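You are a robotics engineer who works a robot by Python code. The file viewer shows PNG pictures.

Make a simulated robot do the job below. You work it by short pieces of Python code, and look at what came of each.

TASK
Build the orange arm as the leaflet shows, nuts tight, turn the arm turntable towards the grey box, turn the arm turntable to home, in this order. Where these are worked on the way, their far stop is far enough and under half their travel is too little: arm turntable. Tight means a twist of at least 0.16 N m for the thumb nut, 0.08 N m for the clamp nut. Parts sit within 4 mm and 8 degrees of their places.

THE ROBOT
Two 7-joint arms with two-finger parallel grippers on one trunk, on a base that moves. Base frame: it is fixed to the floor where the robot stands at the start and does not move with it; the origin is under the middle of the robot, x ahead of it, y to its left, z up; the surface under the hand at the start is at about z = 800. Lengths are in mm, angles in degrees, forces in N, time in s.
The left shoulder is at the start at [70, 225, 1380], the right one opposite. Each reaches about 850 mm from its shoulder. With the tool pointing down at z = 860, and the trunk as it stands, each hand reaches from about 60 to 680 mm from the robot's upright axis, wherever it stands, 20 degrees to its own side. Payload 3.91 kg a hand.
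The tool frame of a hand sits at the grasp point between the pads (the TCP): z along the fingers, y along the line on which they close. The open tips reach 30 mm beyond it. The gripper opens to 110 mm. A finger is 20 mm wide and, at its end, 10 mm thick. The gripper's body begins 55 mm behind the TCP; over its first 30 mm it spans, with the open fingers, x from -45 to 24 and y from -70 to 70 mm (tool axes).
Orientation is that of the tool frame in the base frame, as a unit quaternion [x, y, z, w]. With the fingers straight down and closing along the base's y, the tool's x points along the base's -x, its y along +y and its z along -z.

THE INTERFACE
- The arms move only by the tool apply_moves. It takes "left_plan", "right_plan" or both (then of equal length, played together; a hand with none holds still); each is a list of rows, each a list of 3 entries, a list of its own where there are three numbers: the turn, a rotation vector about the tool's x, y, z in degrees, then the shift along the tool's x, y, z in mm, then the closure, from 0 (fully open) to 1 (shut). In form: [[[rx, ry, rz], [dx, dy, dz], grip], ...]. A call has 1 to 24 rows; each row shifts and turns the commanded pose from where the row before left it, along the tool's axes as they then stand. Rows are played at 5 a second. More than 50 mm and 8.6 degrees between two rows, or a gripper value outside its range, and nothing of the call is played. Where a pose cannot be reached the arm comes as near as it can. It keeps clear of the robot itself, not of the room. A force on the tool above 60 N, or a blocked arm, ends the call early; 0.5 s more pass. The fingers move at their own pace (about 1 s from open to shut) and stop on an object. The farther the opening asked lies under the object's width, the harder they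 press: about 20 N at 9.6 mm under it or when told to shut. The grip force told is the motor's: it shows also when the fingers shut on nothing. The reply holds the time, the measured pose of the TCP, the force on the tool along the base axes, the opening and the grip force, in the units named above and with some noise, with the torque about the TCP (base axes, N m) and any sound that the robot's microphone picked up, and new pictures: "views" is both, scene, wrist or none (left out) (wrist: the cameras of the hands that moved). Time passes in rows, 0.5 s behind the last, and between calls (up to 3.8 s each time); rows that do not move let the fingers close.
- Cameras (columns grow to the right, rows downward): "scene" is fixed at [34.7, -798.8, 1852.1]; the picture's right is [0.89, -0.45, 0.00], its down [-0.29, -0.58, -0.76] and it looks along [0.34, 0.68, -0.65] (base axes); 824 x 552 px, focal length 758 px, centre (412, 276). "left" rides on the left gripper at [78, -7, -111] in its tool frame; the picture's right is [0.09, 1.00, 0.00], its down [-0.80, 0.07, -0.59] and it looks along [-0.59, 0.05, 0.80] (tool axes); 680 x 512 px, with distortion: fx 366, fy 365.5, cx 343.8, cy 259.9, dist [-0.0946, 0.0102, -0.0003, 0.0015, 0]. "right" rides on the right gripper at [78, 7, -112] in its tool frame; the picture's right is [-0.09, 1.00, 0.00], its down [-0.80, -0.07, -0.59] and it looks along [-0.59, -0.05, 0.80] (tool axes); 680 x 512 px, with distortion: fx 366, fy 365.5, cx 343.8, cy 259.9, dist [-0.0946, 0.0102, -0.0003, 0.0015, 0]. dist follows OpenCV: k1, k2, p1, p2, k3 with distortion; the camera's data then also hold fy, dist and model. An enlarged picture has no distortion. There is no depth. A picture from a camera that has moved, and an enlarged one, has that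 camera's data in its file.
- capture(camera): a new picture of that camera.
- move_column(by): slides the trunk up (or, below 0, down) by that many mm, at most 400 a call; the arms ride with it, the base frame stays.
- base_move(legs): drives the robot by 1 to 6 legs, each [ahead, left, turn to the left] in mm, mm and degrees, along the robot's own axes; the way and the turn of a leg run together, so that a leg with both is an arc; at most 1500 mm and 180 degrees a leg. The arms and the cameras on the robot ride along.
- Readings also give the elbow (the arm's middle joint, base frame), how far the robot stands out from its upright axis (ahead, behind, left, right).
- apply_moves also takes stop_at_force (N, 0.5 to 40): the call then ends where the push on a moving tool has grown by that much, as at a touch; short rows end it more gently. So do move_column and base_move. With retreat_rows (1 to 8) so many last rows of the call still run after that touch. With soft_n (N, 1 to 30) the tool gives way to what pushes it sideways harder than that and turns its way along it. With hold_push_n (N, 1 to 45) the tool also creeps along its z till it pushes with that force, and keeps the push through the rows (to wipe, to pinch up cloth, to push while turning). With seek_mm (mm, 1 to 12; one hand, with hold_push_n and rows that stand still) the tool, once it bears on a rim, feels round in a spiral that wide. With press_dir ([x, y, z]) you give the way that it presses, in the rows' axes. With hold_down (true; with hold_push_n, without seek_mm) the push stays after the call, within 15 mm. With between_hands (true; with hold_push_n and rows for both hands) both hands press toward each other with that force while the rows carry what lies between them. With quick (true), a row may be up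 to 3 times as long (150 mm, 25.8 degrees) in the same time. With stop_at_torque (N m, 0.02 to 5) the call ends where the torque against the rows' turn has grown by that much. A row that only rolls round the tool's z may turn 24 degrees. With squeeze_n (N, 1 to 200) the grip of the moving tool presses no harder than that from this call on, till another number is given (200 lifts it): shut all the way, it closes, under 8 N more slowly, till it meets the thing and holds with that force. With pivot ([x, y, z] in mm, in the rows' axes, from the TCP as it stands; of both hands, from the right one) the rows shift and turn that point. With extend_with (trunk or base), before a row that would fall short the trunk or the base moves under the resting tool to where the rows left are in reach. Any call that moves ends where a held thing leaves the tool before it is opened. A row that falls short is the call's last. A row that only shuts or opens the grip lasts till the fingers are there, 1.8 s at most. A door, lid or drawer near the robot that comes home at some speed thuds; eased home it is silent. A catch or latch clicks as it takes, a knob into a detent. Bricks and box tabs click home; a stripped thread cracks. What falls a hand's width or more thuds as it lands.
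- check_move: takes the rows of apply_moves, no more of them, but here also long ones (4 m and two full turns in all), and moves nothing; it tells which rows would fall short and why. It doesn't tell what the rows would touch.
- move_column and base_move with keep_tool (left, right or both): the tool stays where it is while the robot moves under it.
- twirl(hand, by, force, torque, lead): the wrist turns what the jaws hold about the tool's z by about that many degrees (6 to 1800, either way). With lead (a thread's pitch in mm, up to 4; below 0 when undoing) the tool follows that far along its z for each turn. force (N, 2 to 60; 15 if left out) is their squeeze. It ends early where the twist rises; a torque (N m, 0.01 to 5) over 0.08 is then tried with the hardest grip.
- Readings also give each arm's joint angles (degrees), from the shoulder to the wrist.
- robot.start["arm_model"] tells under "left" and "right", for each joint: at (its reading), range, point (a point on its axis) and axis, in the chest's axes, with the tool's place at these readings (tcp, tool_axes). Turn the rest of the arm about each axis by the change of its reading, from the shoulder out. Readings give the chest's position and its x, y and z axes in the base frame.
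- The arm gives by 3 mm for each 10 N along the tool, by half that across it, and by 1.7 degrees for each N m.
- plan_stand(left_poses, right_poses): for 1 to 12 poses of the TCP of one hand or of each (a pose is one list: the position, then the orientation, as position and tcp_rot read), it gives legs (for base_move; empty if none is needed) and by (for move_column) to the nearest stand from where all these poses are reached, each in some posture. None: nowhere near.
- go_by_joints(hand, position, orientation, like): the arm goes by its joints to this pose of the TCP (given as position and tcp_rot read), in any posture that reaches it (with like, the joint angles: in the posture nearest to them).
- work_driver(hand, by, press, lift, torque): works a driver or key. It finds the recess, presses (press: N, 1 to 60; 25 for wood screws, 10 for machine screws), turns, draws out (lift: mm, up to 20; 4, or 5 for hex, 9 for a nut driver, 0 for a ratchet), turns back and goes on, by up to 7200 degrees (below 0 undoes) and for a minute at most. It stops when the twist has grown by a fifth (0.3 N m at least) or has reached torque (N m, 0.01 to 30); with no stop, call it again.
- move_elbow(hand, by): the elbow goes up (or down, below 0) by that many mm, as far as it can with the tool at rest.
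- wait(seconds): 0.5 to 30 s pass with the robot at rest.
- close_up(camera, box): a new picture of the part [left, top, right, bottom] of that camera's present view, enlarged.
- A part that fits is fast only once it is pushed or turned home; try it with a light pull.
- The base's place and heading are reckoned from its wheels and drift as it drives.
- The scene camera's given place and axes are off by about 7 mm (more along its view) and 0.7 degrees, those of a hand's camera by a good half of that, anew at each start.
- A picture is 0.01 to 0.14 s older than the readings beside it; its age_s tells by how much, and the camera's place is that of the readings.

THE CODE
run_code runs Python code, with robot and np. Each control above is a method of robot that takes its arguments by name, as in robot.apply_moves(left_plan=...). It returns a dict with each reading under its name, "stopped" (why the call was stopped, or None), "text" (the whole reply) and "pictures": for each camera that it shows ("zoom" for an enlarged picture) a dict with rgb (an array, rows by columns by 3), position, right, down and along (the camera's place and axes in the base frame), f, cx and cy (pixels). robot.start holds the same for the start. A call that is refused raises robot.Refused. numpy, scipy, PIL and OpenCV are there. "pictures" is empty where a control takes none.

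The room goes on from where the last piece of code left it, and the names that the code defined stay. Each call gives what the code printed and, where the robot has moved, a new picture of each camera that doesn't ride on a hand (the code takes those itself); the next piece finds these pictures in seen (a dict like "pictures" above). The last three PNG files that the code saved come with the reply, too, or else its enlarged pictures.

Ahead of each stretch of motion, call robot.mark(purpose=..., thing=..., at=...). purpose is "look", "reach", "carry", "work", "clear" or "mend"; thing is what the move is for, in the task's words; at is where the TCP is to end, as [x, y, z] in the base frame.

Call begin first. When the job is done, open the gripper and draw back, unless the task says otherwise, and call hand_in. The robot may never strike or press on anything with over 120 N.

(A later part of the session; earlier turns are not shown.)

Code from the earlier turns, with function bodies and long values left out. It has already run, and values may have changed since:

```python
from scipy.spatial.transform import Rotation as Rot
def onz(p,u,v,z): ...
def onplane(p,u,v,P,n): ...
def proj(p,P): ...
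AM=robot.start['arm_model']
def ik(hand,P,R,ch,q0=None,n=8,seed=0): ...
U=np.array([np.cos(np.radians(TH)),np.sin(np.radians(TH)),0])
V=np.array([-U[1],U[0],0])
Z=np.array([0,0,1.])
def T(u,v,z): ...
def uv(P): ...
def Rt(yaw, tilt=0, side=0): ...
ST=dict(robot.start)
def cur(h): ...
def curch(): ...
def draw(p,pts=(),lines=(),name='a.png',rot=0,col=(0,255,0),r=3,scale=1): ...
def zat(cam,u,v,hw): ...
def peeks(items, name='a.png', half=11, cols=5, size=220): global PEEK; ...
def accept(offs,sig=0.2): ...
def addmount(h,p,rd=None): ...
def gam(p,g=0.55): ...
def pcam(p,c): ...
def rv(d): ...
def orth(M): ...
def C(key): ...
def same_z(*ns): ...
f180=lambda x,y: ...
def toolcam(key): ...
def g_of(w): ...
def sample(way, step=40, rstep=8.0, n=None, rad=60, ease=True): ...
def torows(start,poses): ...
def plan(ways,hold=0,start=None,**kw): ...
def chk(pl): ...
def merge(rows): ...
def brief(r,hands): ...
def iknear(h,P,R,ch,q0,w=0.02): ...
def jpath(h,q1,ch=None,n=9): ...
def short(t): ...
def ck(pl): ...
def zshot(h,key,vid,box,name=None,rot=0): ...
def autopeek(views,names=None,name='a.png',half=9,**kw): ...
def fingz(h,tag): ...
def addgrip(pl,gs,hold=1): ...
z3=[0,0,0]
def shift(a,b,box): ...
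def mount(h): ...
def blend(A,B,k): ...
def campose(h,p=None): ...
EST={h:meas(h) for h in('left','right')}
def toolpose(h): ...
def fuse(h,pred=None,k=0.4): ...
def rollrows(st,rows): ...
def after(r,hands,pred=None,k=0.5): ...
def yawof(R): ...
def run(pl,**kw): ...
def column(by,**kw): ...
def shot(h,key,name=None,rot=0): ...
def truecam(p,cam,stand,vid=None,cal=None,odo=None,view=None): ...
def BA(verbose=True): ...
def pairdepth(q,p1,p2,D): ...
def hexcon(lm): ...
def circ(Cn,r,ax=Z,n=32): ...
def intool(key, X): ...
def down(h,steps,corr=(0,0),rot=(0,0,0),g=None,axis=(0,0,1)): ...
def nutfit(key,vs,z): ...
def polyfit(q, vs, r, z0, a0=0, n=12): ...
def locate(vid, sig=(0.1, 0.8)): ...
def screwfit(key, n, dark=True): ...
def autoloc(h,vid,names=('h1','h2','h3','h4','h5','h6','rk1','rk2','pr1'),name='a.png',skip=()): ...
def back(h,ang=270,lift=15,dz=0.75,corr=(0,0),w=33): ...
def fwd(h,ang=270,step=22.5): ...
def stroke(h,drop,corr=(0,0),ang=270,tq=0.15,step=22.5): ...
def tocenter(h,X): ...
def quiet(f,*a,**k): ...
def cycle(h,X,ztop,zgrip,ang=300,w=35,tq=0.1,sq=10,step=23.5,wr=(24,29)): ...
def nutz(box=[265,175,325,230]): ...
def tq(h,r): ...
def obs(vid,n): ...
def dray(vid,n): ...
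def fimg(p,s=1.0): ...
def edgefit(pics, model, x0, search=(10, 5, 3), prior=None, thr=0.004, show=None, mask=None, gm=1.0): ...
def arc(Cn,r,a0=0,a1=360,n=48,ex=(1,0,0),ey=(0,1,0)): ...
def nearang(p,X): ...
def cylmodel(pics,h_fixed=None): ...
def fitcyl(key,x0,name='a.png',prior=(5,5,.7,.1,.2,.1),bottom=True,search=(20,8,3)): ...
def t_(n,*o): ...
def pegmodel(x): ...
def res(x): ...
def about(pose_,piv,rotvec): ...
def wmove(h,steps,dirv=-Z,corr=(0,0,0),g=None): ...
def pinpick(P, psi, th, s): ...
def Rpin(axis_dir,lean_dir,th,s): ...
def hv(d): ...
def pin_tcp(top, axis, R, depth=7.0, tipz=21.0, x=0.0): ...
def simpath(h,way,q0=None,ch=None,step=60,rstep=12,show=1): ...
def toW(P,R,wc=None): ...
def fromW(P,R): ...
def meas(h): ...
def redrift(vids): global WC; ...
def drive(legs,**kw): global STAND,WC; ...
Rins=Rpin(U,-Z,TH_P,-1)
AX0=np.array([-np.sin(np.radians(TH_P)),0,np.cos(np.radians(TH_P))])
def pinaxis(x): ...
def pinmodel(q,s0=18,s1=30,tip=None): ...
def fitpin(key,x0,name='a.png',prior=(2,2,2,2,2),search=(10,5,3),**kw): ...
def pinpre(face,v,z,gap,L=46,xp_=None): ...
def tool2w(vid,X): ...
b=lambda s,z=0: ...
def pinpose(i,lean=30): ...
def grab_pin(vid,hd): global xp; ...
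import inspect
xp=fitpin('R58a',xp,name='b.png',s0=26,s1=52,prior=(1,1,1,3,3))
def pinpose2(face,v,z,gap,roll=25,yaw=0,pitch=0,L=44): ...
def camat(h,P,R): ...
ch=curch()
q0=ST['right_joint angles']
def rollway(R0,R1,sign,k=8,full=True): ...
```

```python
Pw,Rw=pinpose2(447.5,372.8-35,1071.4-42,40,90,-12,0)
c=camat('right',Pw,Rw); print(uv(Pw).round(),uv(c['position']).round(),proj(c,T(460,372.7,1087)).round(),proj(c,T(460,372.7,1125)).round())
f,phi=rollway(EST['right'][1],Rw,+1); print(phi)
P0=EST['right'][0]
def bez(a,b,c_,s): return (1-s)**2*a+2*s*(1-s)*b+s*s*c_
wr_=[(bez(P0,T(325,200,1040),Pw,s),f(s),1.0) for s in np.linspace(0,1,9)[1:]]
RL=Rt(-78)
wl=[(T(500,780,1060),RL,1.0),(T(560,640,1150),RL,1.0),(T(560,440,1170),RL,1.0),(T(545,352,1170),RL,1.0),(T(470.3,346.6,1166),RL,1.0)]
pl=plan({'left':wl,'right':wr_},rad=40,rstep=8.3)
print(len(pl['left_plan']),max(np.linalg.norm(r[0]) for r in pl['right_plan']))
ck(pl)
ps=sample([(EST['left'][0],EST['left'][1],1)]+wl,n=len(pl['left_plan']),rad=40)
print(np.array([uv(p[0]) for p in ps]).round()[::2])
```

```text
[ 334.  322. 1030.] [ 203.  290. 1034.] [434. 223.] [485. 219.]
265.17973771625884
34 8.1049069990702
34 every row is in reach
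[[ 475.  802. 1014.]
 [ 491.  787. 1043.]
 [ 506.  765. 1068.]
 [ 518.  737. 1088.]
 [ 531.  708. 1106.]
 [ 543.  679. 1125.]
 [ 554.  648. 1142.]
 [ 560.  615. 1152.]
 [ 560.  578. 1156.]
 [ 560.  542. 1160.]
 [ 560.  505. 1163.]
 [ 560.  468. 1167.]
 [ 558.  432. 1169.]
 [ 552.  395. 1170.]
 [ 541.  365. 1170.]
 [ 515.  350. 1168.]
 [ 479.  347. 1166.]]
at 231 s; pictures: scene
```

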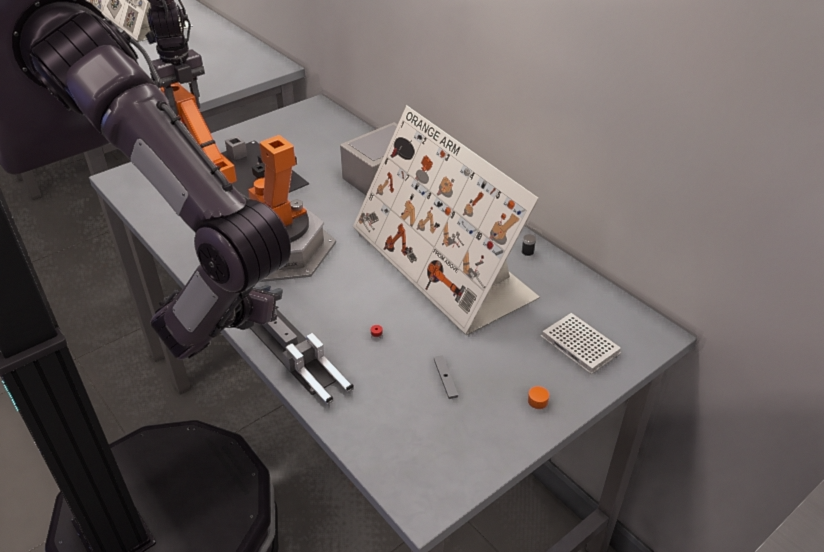

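```python
robot.mark(purpose='carry',thing='forearm (left hand) and pin 2 (right hand)',at=T(470.3,346.6,1166).round().tolist())
PL=pl
r=run({k:v[:22] for k,v in PL.items()})
shot('left','L59','a.png'); shot('right','R59','b.png')
zshot('scene','Sf59','S',[190,20,370,200],'c.png')
```

```text
t=236.1 stopped=None
 left: uv=[ 562.7  484.7 1166.1] F=[0.2, -0.4, -1.6] M=[0.08, 0.01, 0.01] w=45.6 gf=20.4 q=[106.7, 23.5, -114.3, 89.4, -72.7, 15.5, 65.3] elbow=[ 389.  708. 1507.]
 right: uv=[ 324.7  248.9 1019.7] F=[0.2, 0.8, -0.8] M=[0.02, 0.03, -0.01] w=14.9 gf=20.4 q=[14.5, 66.2, -103.3, 113.4, 52.0, 15.5, 32.9] elbow=[ 136. -110. 1299.] 
 chest [  47.  383. 1432.] ["left joints allow a turn about the tool's z of: [250.0, -110.0]", "right joints allow a turn about the tool's z of: [140.0, -210.0]", 'stops so far: 1, the hardest at 83 N']
  est left [ 560.3  487.  1165.4] yaw -78.0 z [-0.002, 0.0, -1.0]
  est right [ 325.9  250.7 1020.2] yaw 55.9 z [0.556, 0.81, -0.189]
at 236 s; pictures: scene, a.png, b.png, c.png
```

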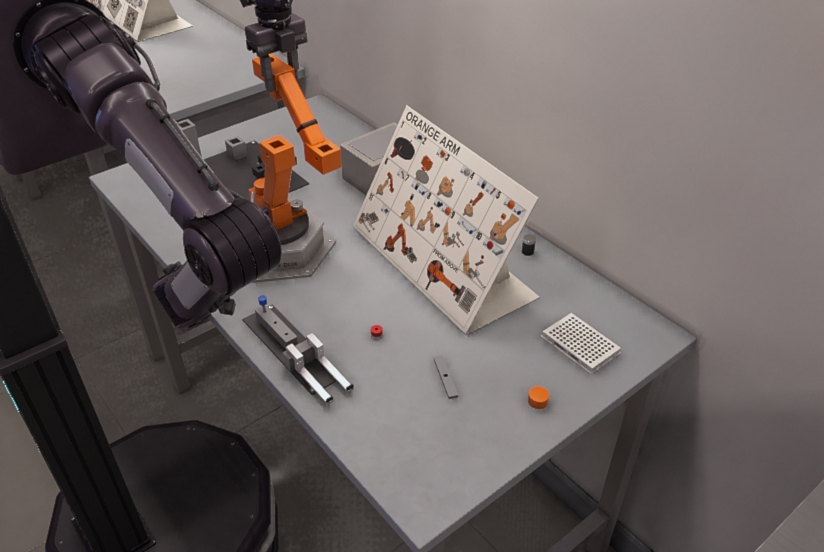

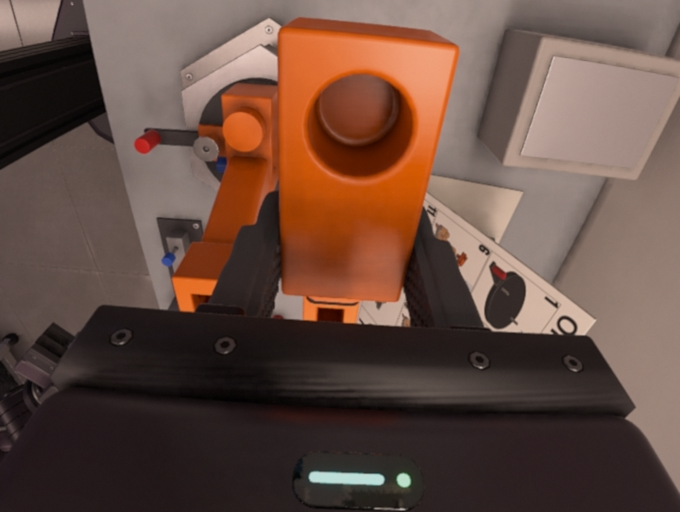

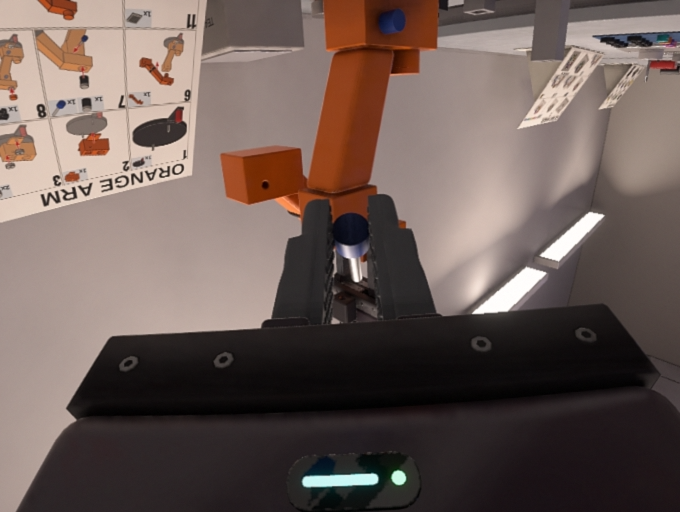

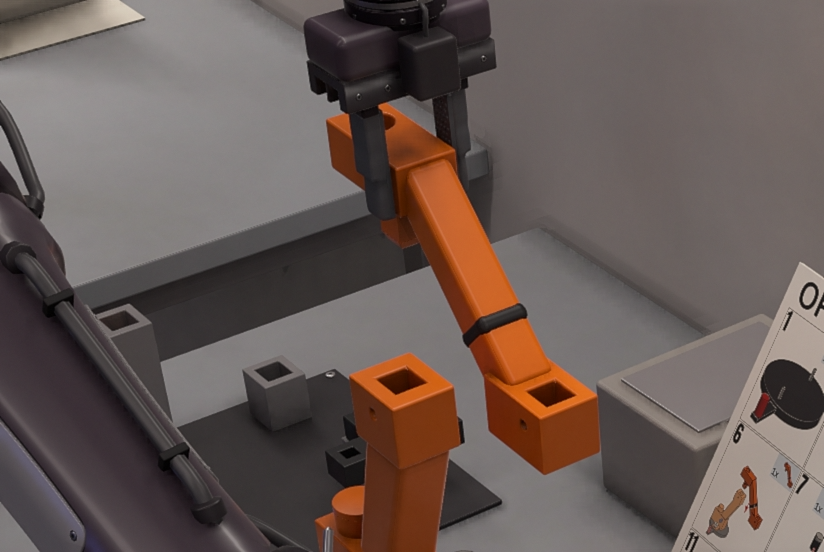

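```python
cF=C('Sf59'); Pt=EST['left'][0]
for n,px,du in[('peg near',(402,247),-11),('peg left',(382,233),-11),('head rear bot',(333,168),-22.6),('head rear top',(327,120),-22.6),('head front top',(396,175),-22.6),('head front bot',(399,217),-22.6),('end hole',(523,424),-22.6),('end near top',(540,417),-22.6),('end near bot',(543,473),-22.6),('end back top',(485,373),-22.6)]:
    X=onplane(cF,*px,Pt+U*du,U); print(n,(uv(X)-uv(Pt)).round(1))
t_('leaf TL',(C('S0'),407,106),(C('L59'),595,321),(C('R59'),191,175))
for px in[(509,29),(504,166),(637,179)]: print('box',uv(onz(C('L59'),*px,894)).round())
for px in[(431,175),(524,191)]: print('foot',uv(onz(C('L59'),*px,802)).round())
```

```text
peg near [-11.   10.4 -63. ]
peg left [-11.   36.1 -62.9]
head rear bot [-22.6  71.4 -25.2]
head rear top [-22.6  69.9   9.7]
head front top [-22.6 -15.7   2.6]
head front bot [-22.6 -12.5 -28.2]
end hole [ -22.6 -143.9 -122.8]
end near top [ -22.6 -165.7 -107.1]
end near bot [ -22.6 -163.1 -150.7]
end back top [ -22.6 -102.2 -104.1]
leaf TL [ 787.8  364.7 1064.8] [0.6, 0.9, 1.1]
box [705. 563. 894.]
box [743. 431. 894.]
box [910. 435. 894.]
foot [690. 375. 802.]
foot [831. 365. 802.]
at 236 s; pictures: none, as the robot has not moved
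```

```python
wr_=[(bez(P0,T(325,200,1040),Pw,s),f(s),1.0) for s in (0.78,0.89,1)]
wl=[(T(558,430,1168),RL,1.0),(T(545,354,1166),RL,1.0),(T(470.3,348,1162),RL,1.0)]
pl=plan({'left':wl,'right':wr_},rad=35,rstep=8.3,hold=1)
if ck(pl):
    r=run(pl)
    shot('left','L60'); shot('right','R60','a.png')
    zshot('scene','Sf60','S',[235,95,325,175],'b.png'); zshot('right','R60a','R60',[400,160,560,280],'c.png')
```

```text
14 every row is in reach
t=239.4 stopped=None
 left: uv=[ 472.1  345.9 1163.5] F=[-1.3, 0.2, -2.4] M=[0.11, 0.06, -0.01] w=45.6 gf=20.1 q=[105.9, 6.0, -108.7, 95.3, -71.6, 14.0, 89.3] elbow=[ 404.  618. 1510.]
 right: uv=[ 334.3  319.9 1031.7] F=[0.0, 0.2, 1.1] M=[-0.02, 0.02, 0.03] w=14.9 gf=19.7 q=[8.0, 55.3, -92.4, 107.9, 46.3, 23.3, 120.9] elbow=[ 136.  -79. 1248.] 
 chest [  46.  382. 1433.] ["left joints allow a turn about the tool's z of: [250.0, -80.0]", "right joints allow a turn about the tool's z of: [50.0, -300.0]", 'stops so far: 1, the hardest at 83 N']
  est left [ 470.8  348.  1162.8] yaw -78.0 z [-0.0, 0.0, -1.0]
  est right [ 334.4  321.5 1030.6] yaw -89.7 z [0.481, 0.877, -0.004]
at 239 s; pictures: scene, a.png, b.png, c.png
```

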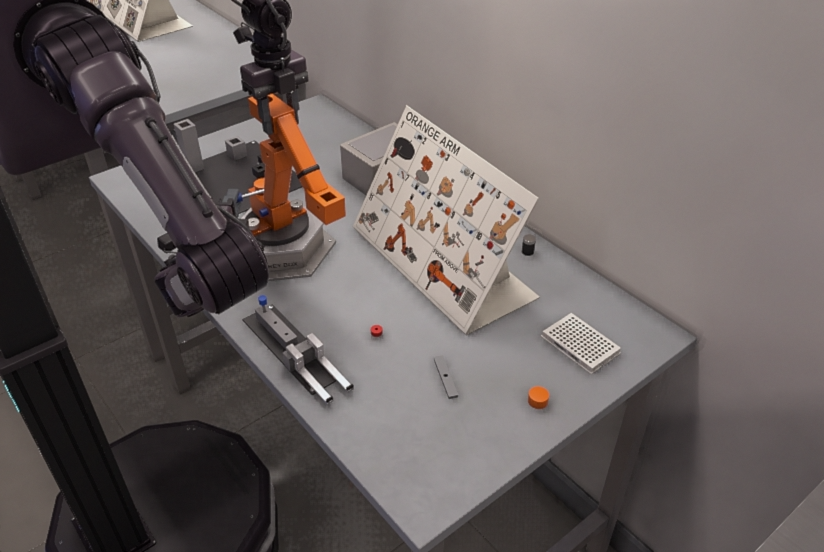

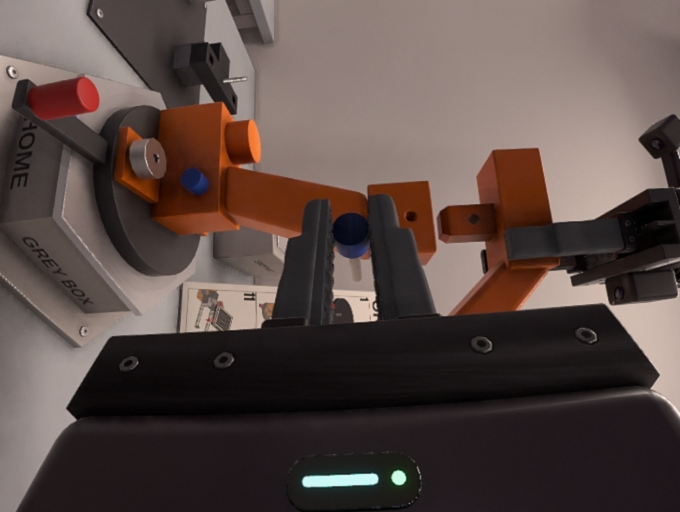

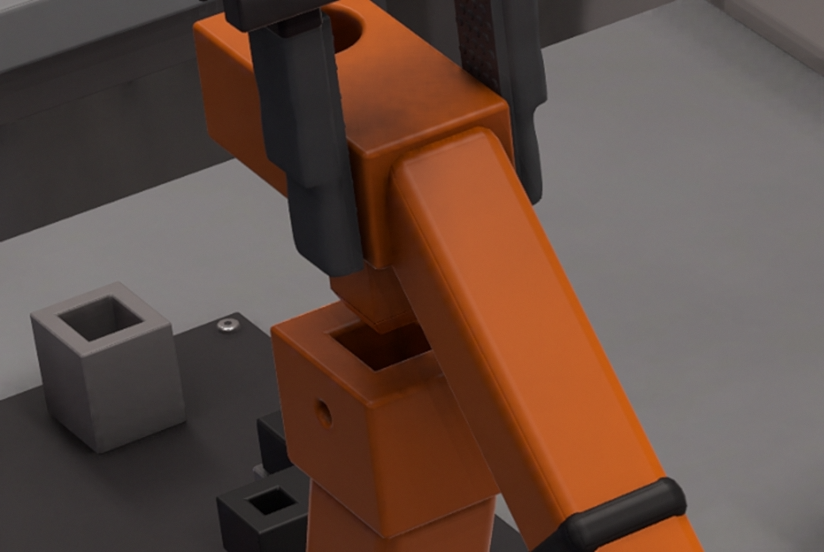

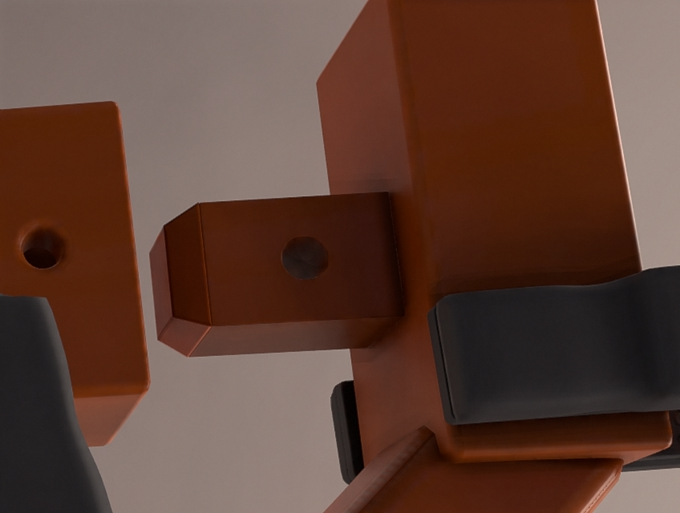

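```python
autoloc('right','R60',name=None) if 'name' in inspect.signature(autoloc).parameters else autoloc('right','R60')
c=C('R60a'); cF=C('Sf60')
for n,px,u_ in[('head hole',(42,246),447.5),('head top +v',(118,101),447.5),('head top -v',(149,390),447.5),('peg hole',(304,257),459.5),('peg lo +v',(199,203),459.5),('peg hi +v',(388,193),459.5),('peg lo -v',(211,325),459.5),('peg hi -v',(402,315),459.5),('tip +v',(165,226),463),('tip -v',(173,317),463),('fh bot a',(396,0),448.2),('fh bot b',(441,455),448.2),('fh top a',(597,0),448.2),('fh top b',(669,425),448.2)]:
    print(n,uv(onplane(c,*px,T(u_,0,0),U)).round(1))
for n,px in[('sock near',(375,370)),('sock left',(331,334)),('head near',(370,402)),('head left',(272,327))]: print(n,uv(onz(cF,*px,1087)).round(1))
t_('peg tip near',(c,173,317),(cF,381,333))
t_('head near top',(c,149,390),(cF,370,402))
t_('head far top',(c,118,101),(cF,272,327))
t_('head hole',(c,42,246),(cF,323,412))
t_('fh near bot',(c,443,461),(cF,376,268))
t_('fh near top',(c,670,443),(cF,364,152))
```

```text
view [ 0.   -0.01 -0.13  0.1  -0.01  0.08] res [ 0.  -0.3  0.   0.5]
head hole [ 447.5  373.6 1069.4]
head top +v [ 447.5  399.2 1085.3]
head top -v [ 447.5  346.7 1084.4]
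peg hole [ 459.5  371.6 1117. ]
peg lo +v [ 459.5  383.4 1099.9]
peg hi +v [ 459.5  382.2 1133.4]
peg lo -v [ 459.5  360.4 1099.1]
peg hi -v [ 459.5  359.4 1132.2]
tip +v [ 463.   380.8 1094.2]
tip -v [ 463.   363.4 1093.5]
fh bot a [ 448.2  413.9 1135.9]
fh bot b [ 448.2  332.  1130.4]
fh top a [ 448.2  410.4 1170. ]
fh top b [ 448.2  334.1 1167.3]
sock near [ 458.4  360.3 1087. ]
sock left [ 459.   384.7 1087. ]
head near [ 448.5  346.8 1087. ]
head left [ 448.1  398.5 1087. ]
peg tip near [ 464.2  364.2 1094.2] [0.6, 0.6]
head near top [ 449.5  347.7 1085.4] [0.8, 0.8]
head far top [ 449.   400.  1085.8] [0.2, 0.2]
head hole [ 448.4  374.5 1070. ] [0.7, 0.7]
fh near bot [ 449.9  332.7 1132.9] [2.1, 2.1]
fh near top [ 450.   332.1 1168.8] [1.0, 1.0]
at 239 s; pictures: 1164_zoom.png, 1165_zoom.png, 1166_zoom.png
```

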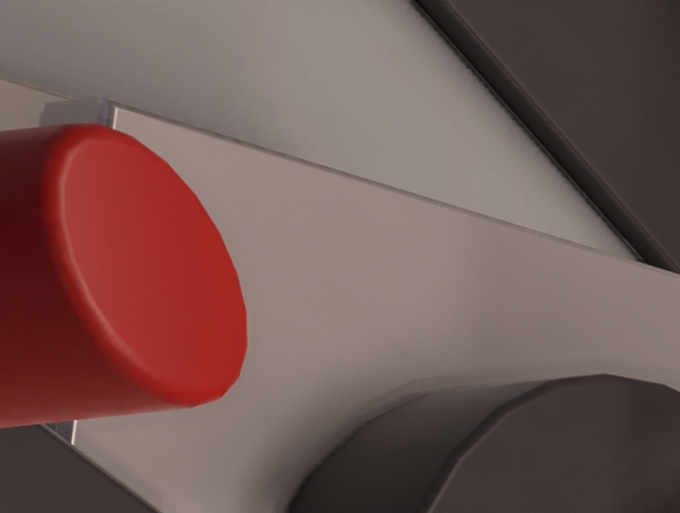

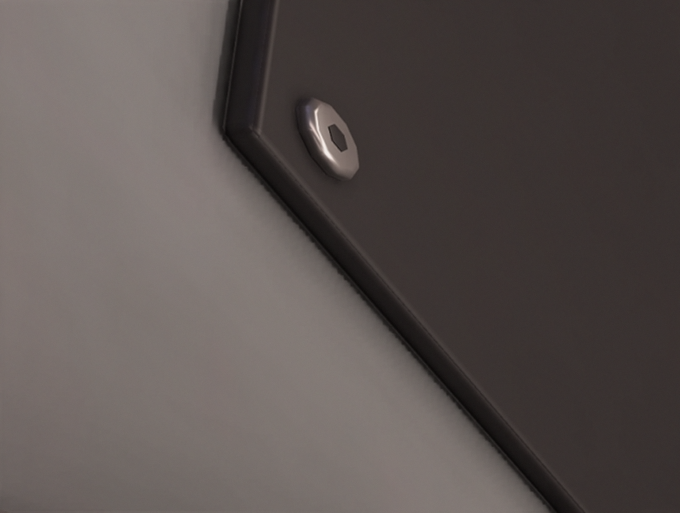

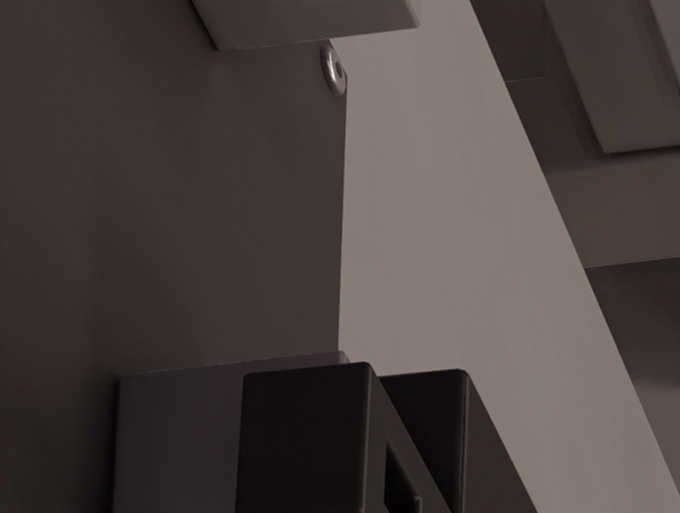

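```python
P,R=EST['left']; tipw=T(471,372.1,1094)
P2,R2=about((P,R),tipw,-U*1.0); P2=P2-0.8*U+1.0*V
robot.mark(purpose='carry',thing='forearm into the upper arm socket',at=(P2-47.5*Z).round().tolist())
ps=[(P2-Z*d,R2,1.0) for d in np.cumsum([3,4,3,3,4,5,5,5,5,4,2,1.5])]
r=run({'left_plan':torows((P,R),ps)},stop_at_force=7)
shot('right','R61'); zshot('right','R61a','R61',[370,150,530,270],'a.png'); zshot('scene','Sf61','S',[235,95,325,175],'b.png')
```

```text
t=242.1 stopped=None
 left: uv=[ 471.4  348.8 1118.4] F=[-0.6, 0.9, -1.8] M=[0.14, 0.07, 0.01] w=45.6 gf=19.7 q=[100.8, 6.3, -111.5, 94.4, -67.8, 9.0, 88.3] elbow=[ 410.  617. 1483.] 
 chest [  45.  382. 1433.] ["left joints allow a turn about the tool's z of: [230.0, -90.0]", 'stops so far: 1, the hardest at 83 N']
  est left [ 470.4  350.2 1118.9] yaw -78.1 z [0.004, -0.018, -1.0]
at 242 s; pictures: scene, a.png, b.png
```

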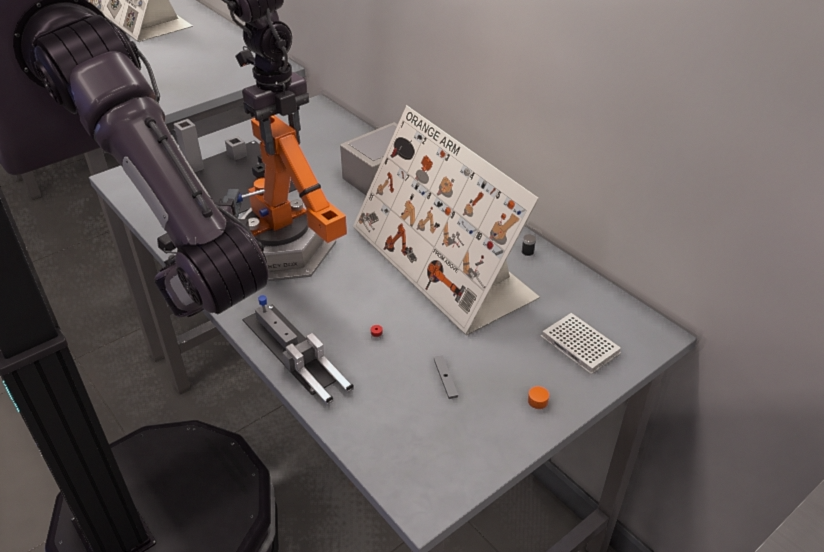

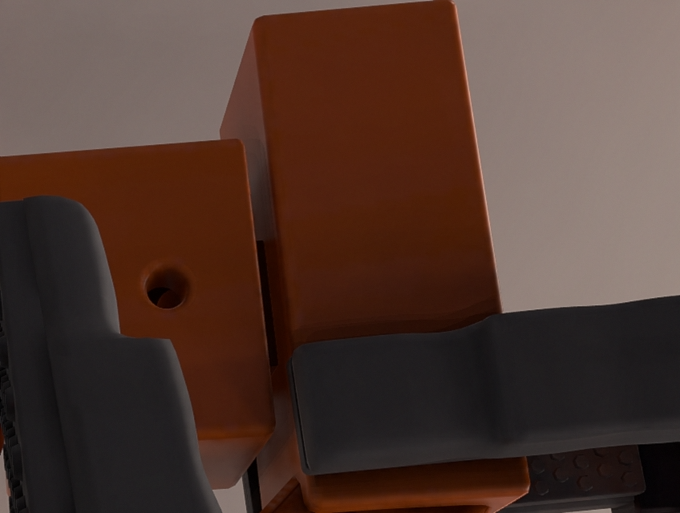

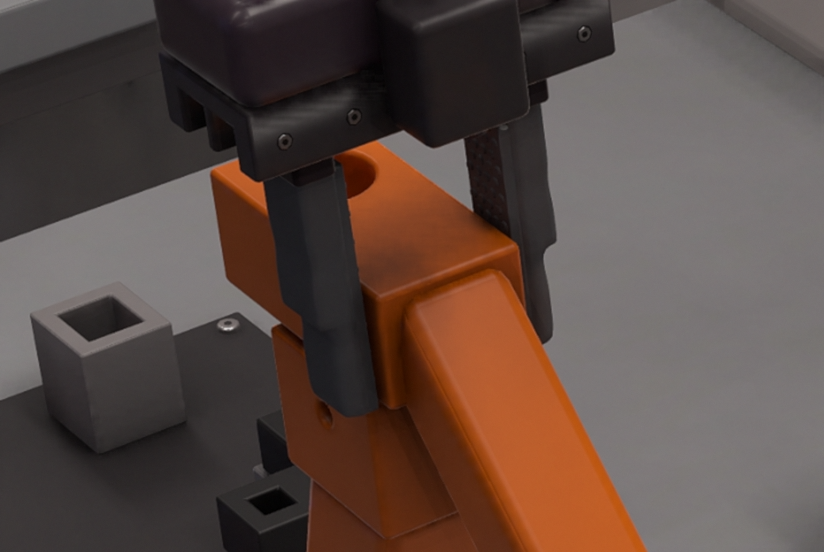

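```python
r=run(wmove('left',[1.5,1.2,1,1,1,1]),stop_at_force=6)
shot('right','R62'); zshot('right','R62a','R62',[370,150,530,270],'a.png')
```

```text
t=243.9 stopped=stopped in row 6 (left hand): the force on the tool changed by as much as was asked; the commanded pose now lies on the row's line, as far along as the tool got
 left: uv=[ 470.6  347.4 1116.2] F=[0.4, 0.4, 0.6] M=[0.16, -0.02, 0.0] w=45.6 gf=20.6 q=[100.5, 6.1, -111.6, 94.3, -67.7, 8.6, 88.3] elbow=[ 408.  620. 1481.] 
 chest [  45.  382. 1433.] ["left joints allow a turn about the tool's z of: [230.0, -90.0]", 'stops so far: 1, the hardest at 83 N', "stopped in row 6 (left hand): the force on the tool changed by as much as was asked; the commanded pose now lies on the row's line, as far along as the tool got"]
  est left [ 469.7  348.7 1116.2] yaw -78.1 z [0.008, -0.017, -1.0]
at 244 s; pictures: scene, a.png
```

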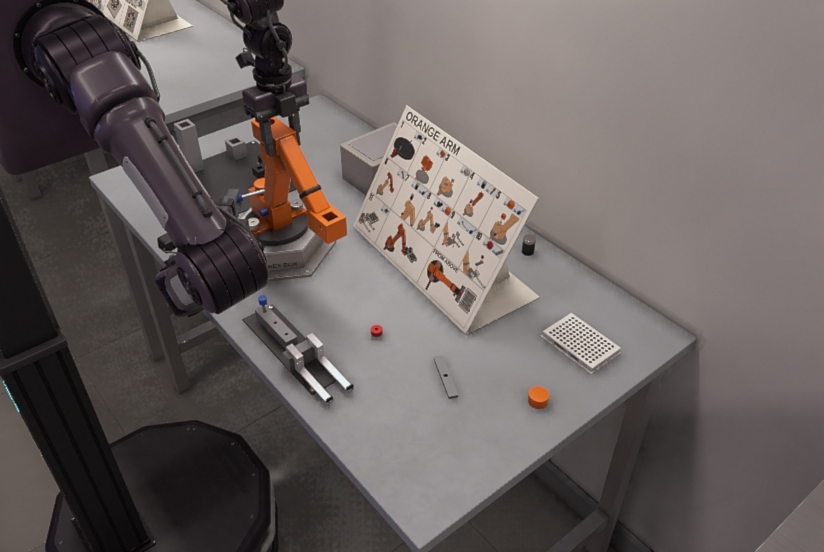

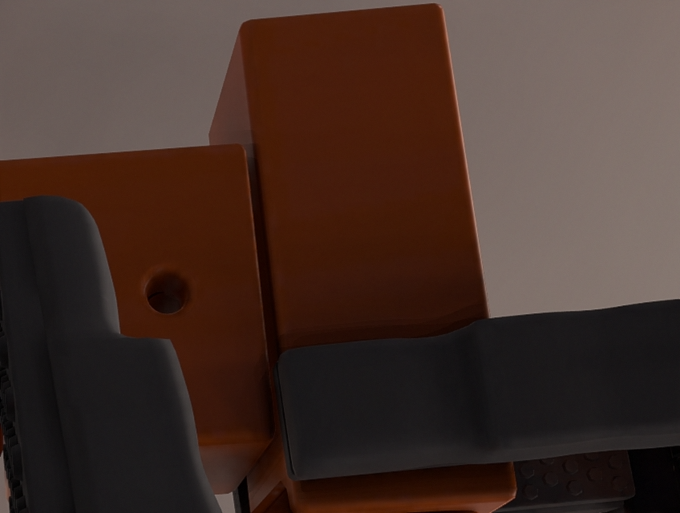

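```python
EST['left']=meas('left')
robot.mark(purpose='clear',thing='forearm',at=T(470,360,1170).round().tolist())
g=g_of(66)
r=quiet(run,{'left_plan':[[z3,z3,g]]})
Pp,Rp_=pinpose2(447.5,373.0,1070.3,9,90,0,0)
wl=[(T(470,356,1168),RL,g),(T(505,450,1178),RL,g),(T(596,672,985),RL,g_of(70))]
pl=plan({'left':wl},rad=40)
n=len(pl['left_plan']); pr_=plan({'right':[(Pp,Rp_,1.0)]},n=8)['right_plan']
pl['right_plan']=[[z3,z3,1.0]]*2+pr_+[[z3,z3,1.0]]*(n-10)
robot.mark(purpose='reach',thing='black head (left hand); pin 2 to its hole (right hand)',at=T(596,672,985).round().tolist())
if ck(pl):
    r=run(pl)
    shot('left','L63','a.png'); shot('right','R63'); zshot('right','R63a','R63',[300,190,450,320],'b.png'); zshot('scene','Sf63','S',[225,115,315,185],'c.png')
```

```text
13 every row is in reach
t=248.7 stopped=None
 left: uv=[597.8 671.  986.3] F=[-0.4, 0.2, 0.4] M=[0.01, -0.01, 0.0] w=70.2 gf=0.1 q=[87.9, 34.7, -125.6, 68.3, -54.7, 11.0, 37.9] elbow=[ 372.  761. 1408.]
 right: uv=[ 368.4  353.8 1071.4] F=[0.1, 0.7, 0.0] M=[0.02, -0.01, 0.01] w=14.9 gf=19.7 q=[19.8, 58.5, -90.8, 113.8, 29.5, 21.5, 123.7] elbow=[ 171.  -88. 1267.] 
 chest [  46.  384. 1429.] ["left joints allow a turn about the tool's z of: [220.0, -150.0]", "right joints allow a turn about the tool's z of: [50.0, -310.0]", 'stops so far: 1, the hardest at 83 N']
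  est left [596.1 672.6 985.4] yaw -78.1 z [-0.002, 0.001, -1.0]
  est right [ 368.7  355.  1071.2] yaw -78.4 z [0.289, 0.957, -0.004]
at 249 s; pictures: scene, a.png, b.png, c.png
```

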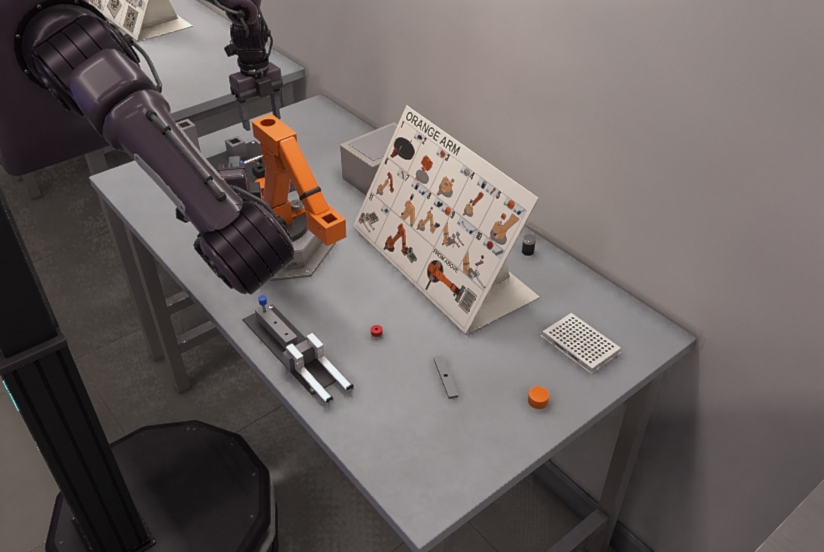

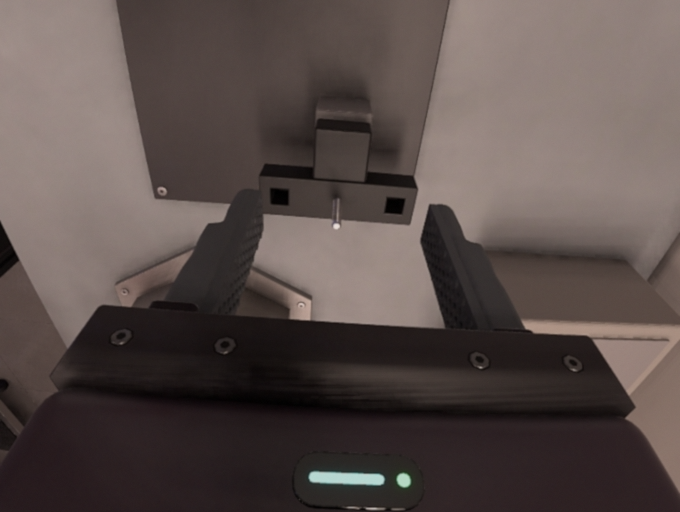

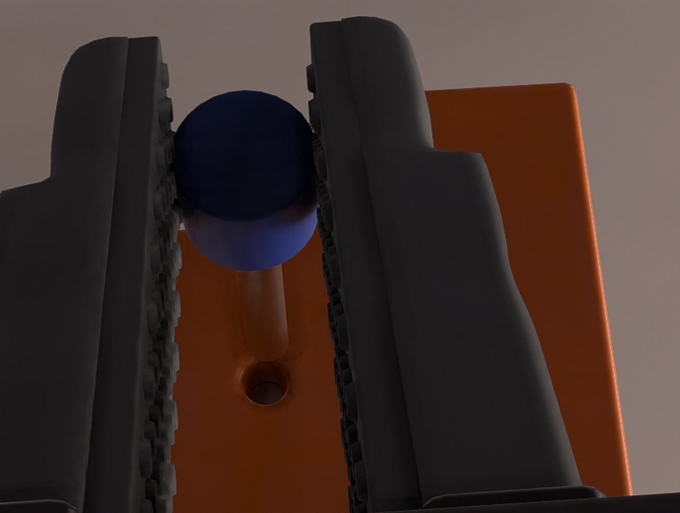

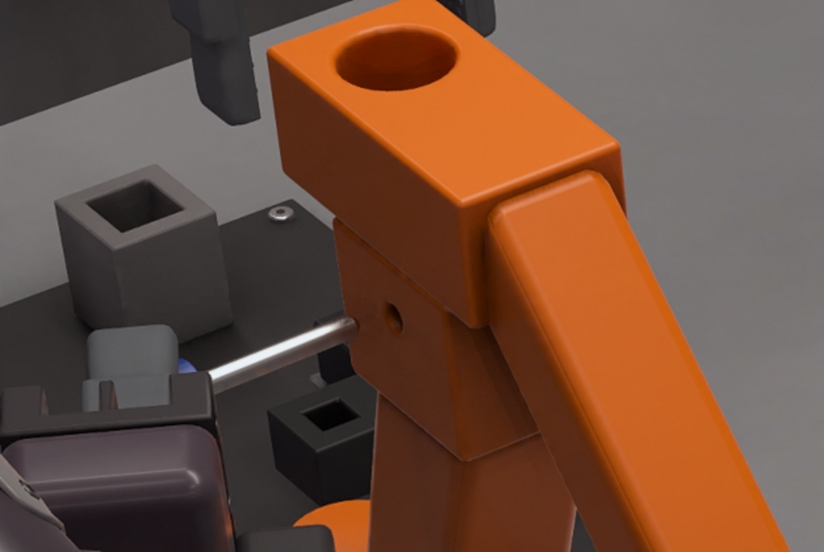

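```python
zshot('right','R63b','R63',[325,235,385,305])
zshot('right','R63c','R63',[290,170,410,320])
xp2=fitpin('R63c',xp,name=None,s0=26,s1=52,prior=(1,1,1,3,3))
c=C('R63b'); cF=C('Sf63')
a=pinaxis(xp); ax=[tool2w('R63',xp[:3]+s*a) for s in(14,57.6,66.6,80)]
print([uv(x).round(1).tolist() for x in ax])
H=t_('hole',(C('R63a'),265,384),(cF,393,317))
print('hole on face', uv(onplane(C('R63a'),265,384,T(447.5,0,0),U)).round(1), uv(onplane(cF,393,317,T(447.5,0,0),U)).round(1))
t_('tip',(C('R63a'),266,343),(cF,353,328))
draw(gam(c,0.5),pts=ax,lines=[arc(T(447.5,372.8,1070.3),3.4,ex=V,ey=Z)],name='a.png',r=6)
draw(cF,pts=ax,lines=[arc(T(447.5,372.8,1070.3),3.4,ex=V,ey=Z)],name='b.png',r=6)
zshot('left','L63a','L63',[250,85,430,240],'c.png')
```

```text
pin rear [-1.2  -0.59 21.06] head mid [-7.27 -0.54 24.56] angles [-0.07  0.37] 0.37 96
[[394.7, 373.5, 1070.6], [438.3, 373.4, 1070.5], [447.3, 373.4, 1070.5], [460.7, 373.3, 1070.5]]
hole [ 448.2  372.6 1069.8] [0.8, 0.8]
hole on face [ 447.5  371.8 1069.2] [ 447.5  371.9 1071.1]
tip [ 437.9  374.7 1070.2] [0.2, 0.2]
at 249 s; pictures: a.png, b.png, c.png
```

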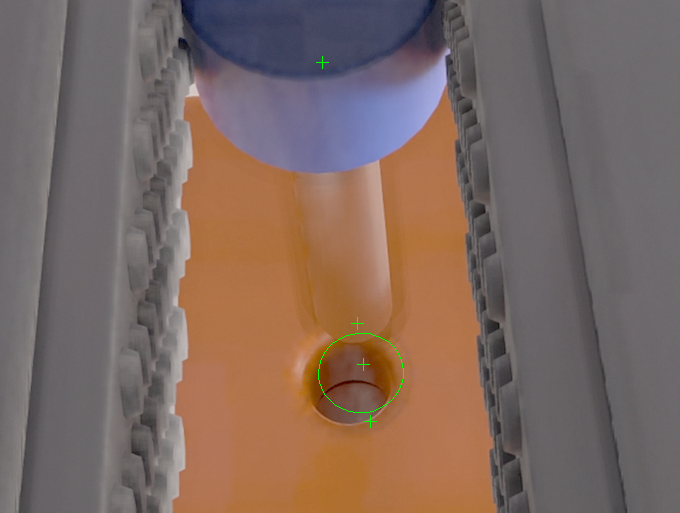

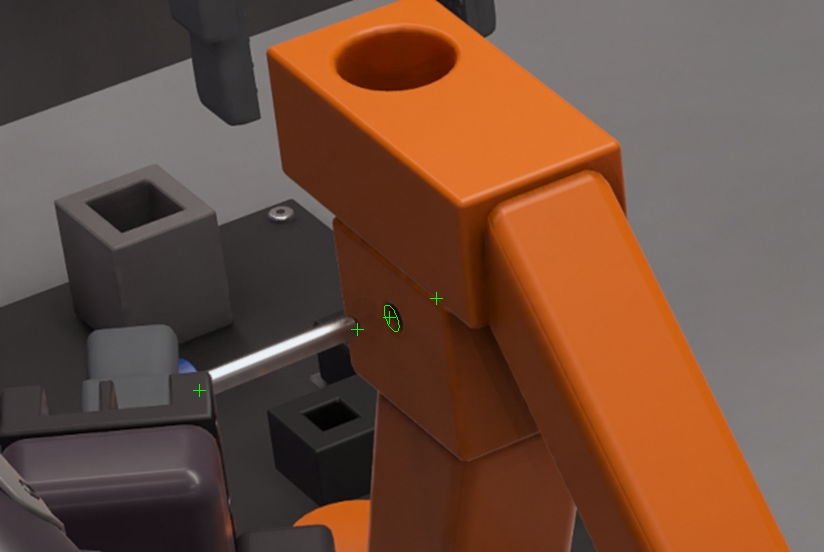

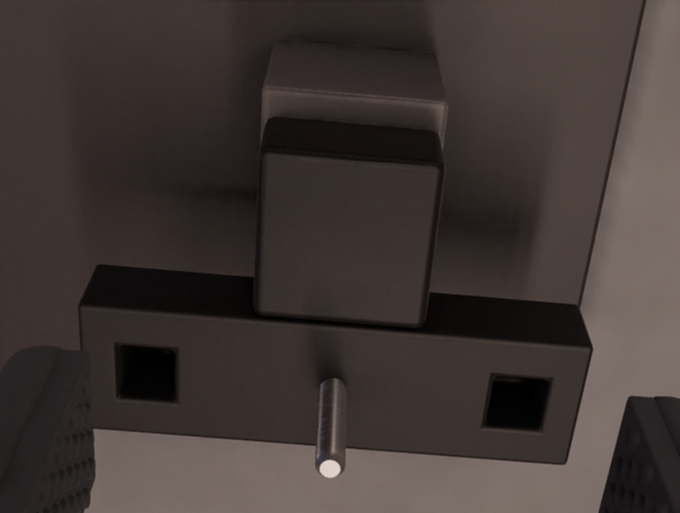

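```python
P,R=EST['right']; hm_=P+R.apply(xp[:3]+7*pinaxis(xp))
P2,R2=about((P,R),hm_,-Z*1.2); P2=P2-1.1*V-0.55*Z
robot.mark(purpose='work',thing='pin 2 into the upper arm',at=(P2+53*U).round().tolist())
ps=[(P2+U*d,R2,1.0) for d in np.cumsum([2,3,2.5,2,2,3,4,4,3,3])]
r=run({'right_plan':torows((P,R),ps)},stop_at_force=6)
shot('right','R64'); zshot('right','R64b','R64',[320,215,390,295]); draw(gam(C('R64b'),0.5),name='a.png'); zshot('scene','Sf64','S',[225,115,315,185],'b.png')
```

```text
t=250.7 stopped=stopped in row 8 (right hand): the force on the tool changed by as much as was asked; the commanded pose now lies on the row's line, as far along as the tool got
 right: uv=[ 381.9  352.8 1070.6] F=[0.5, 1.0, 0.2] M=[0.03, 0.0, -0.01] w=14.9 gf=19.9 q=[20.0, 57.7, -89.3, 112.4, 29.2, 21.3, 124.9] elbow=[ 166.  -90. 1263.] 
 chest [  47.  384. 1429.] ["right joints allow a turn about the tool's z of: [50.0, -310.0]", 'stops so far: 1, the hardest at 83 N', "stopped in row 8 (right hand): the force on the tool changed by as much as was asked; the commanded pose now lies on the row's line, as far along as the tool got"]
  est right [ 380.9  354.  1070.2] yaw -90.6 z [0.306, 0.952, -0.002]
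at 251 s; pictures: scene, a.png, b.png
```

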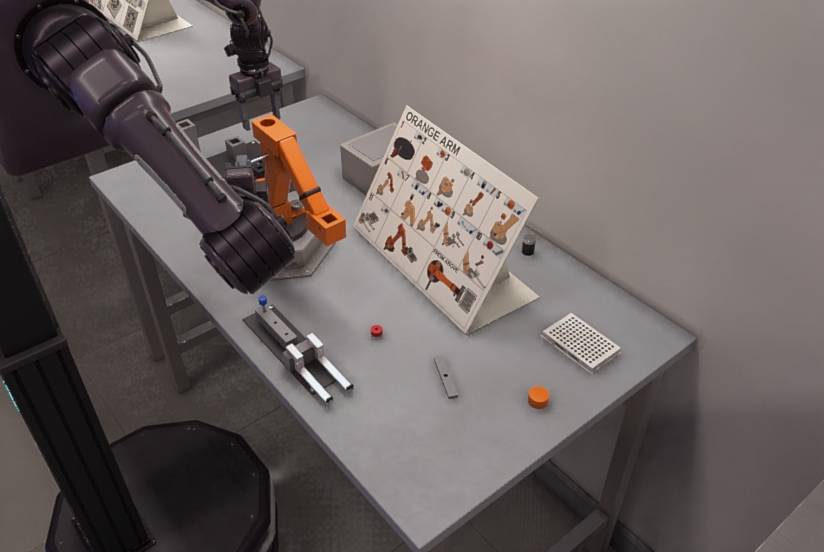

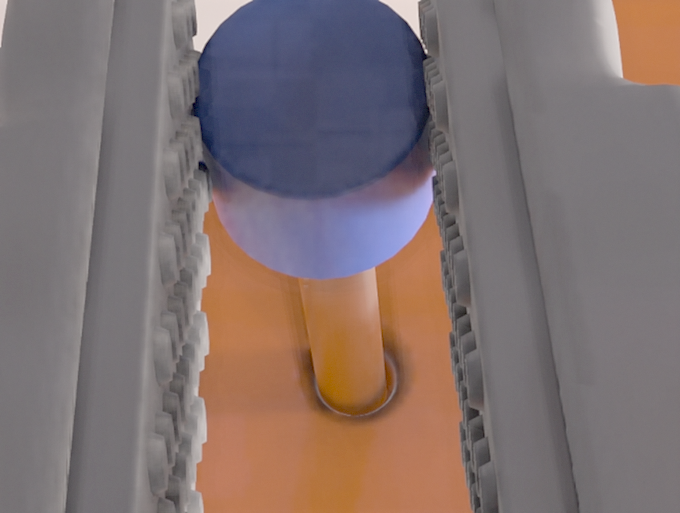

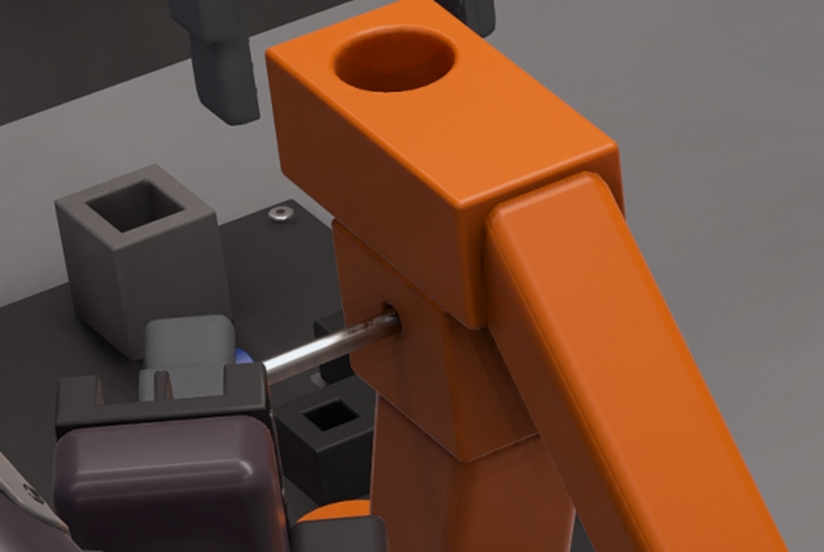

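```python
zshot('right','R64c','R64',[290,170,410,320])
x64=fitpin('R64c',xp2,name='a.png',s0=30,s1=50,prior=(1,1,1,3,3))
a=pinaxis(x64); print([uv(tool2w('R64',x64[:3]+s*a)).round(1).tolist() for s in(7,14,54,57.6)])
c=C('R64b'); print('hole',uv(onplane(c,356,379,T(448,0,0),U)).round(1),'pin at face',uv(onplane(c,350,384,T(448,0,0),U)).round(1))
cF=C('Sf64'); print(uv(onplane(cF,392,317,T(447.5,0,0),U)).round(1),uv(onplane(cF,392,320,T(447.5,0,0),U)).round(1))
print(uv(meas('right')[0]),meas('right')[1].apply(a)@np.c_[U,V,Z])
```

```text
pin rear [-1.11 -0.56 20.81] head mid [-7.14 -0.51 24.37] angles [0.55 0.43] 0.25 96
[[399.2, 371.6, 1069.6], [406.2, 371.7, 1069.6], [446.2, 372.2, 1069.6], [449.8, 372.2, 1069.6]]
hole [ 448.   373.1 1069.9] pin at face [ 448.   372.7 1069.4]
[ 447.5  372.5 1070.9] [ 447.5  372.7 1069.9]
[ 380.94  353.97 1070.17] [1.   0.01 0.  ]
at 251 s; pictures: a.png
```

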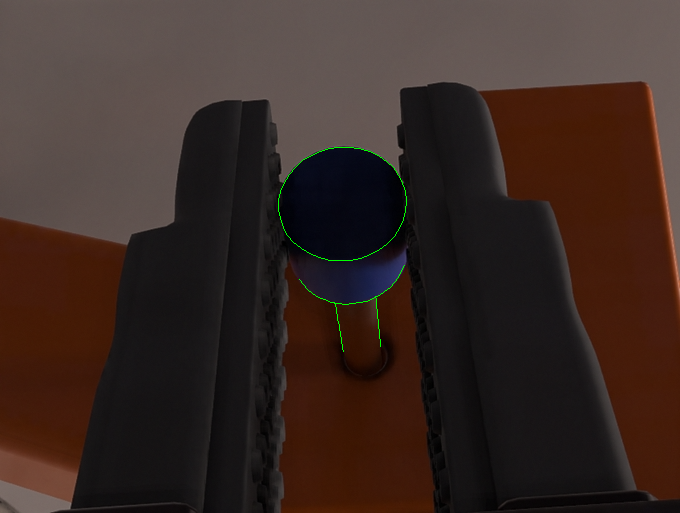

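```python
r=run(wmove('right',[0.5,2,2,2,2,3,4,4,4,4,3,2,2,2,2],dirv=U,corr=1.2*V+0.45*Z),stop_at_force=7)
shot('right','R65'); zshot('right','R65b','R65',[320,215,390,295]); draw(gam(C('R65b'),0.5),name='a.png'); zshot('scene','Sf65','S',[225,115,315,185],'b.png')
```

```text
t=254.1 stopped=None
 right: uv=[ 417.9  354.  1069.4] F=[-0.6, -0.3, 1.6] M=[0.04, -0.04, -0.04] w=14.9 gf=20.0 q=[22.6, 55.4, -86.4, 108.6, 26.3, 21.2, 128.6] elbow=[ 181.  -79. 1258.] 
 chest [  46.  384. 1430.] ["right joints allow a turn about the tool's z of: [50.0, -320.0]", 'stops so far: 1, the hardest at 83 N']
  est right [ 418.5  355.2 1070.2] yaw -92.4 z [0.306, 0.952, -0.002]
at 254 s; pictures: scene, a.png, b.png
```

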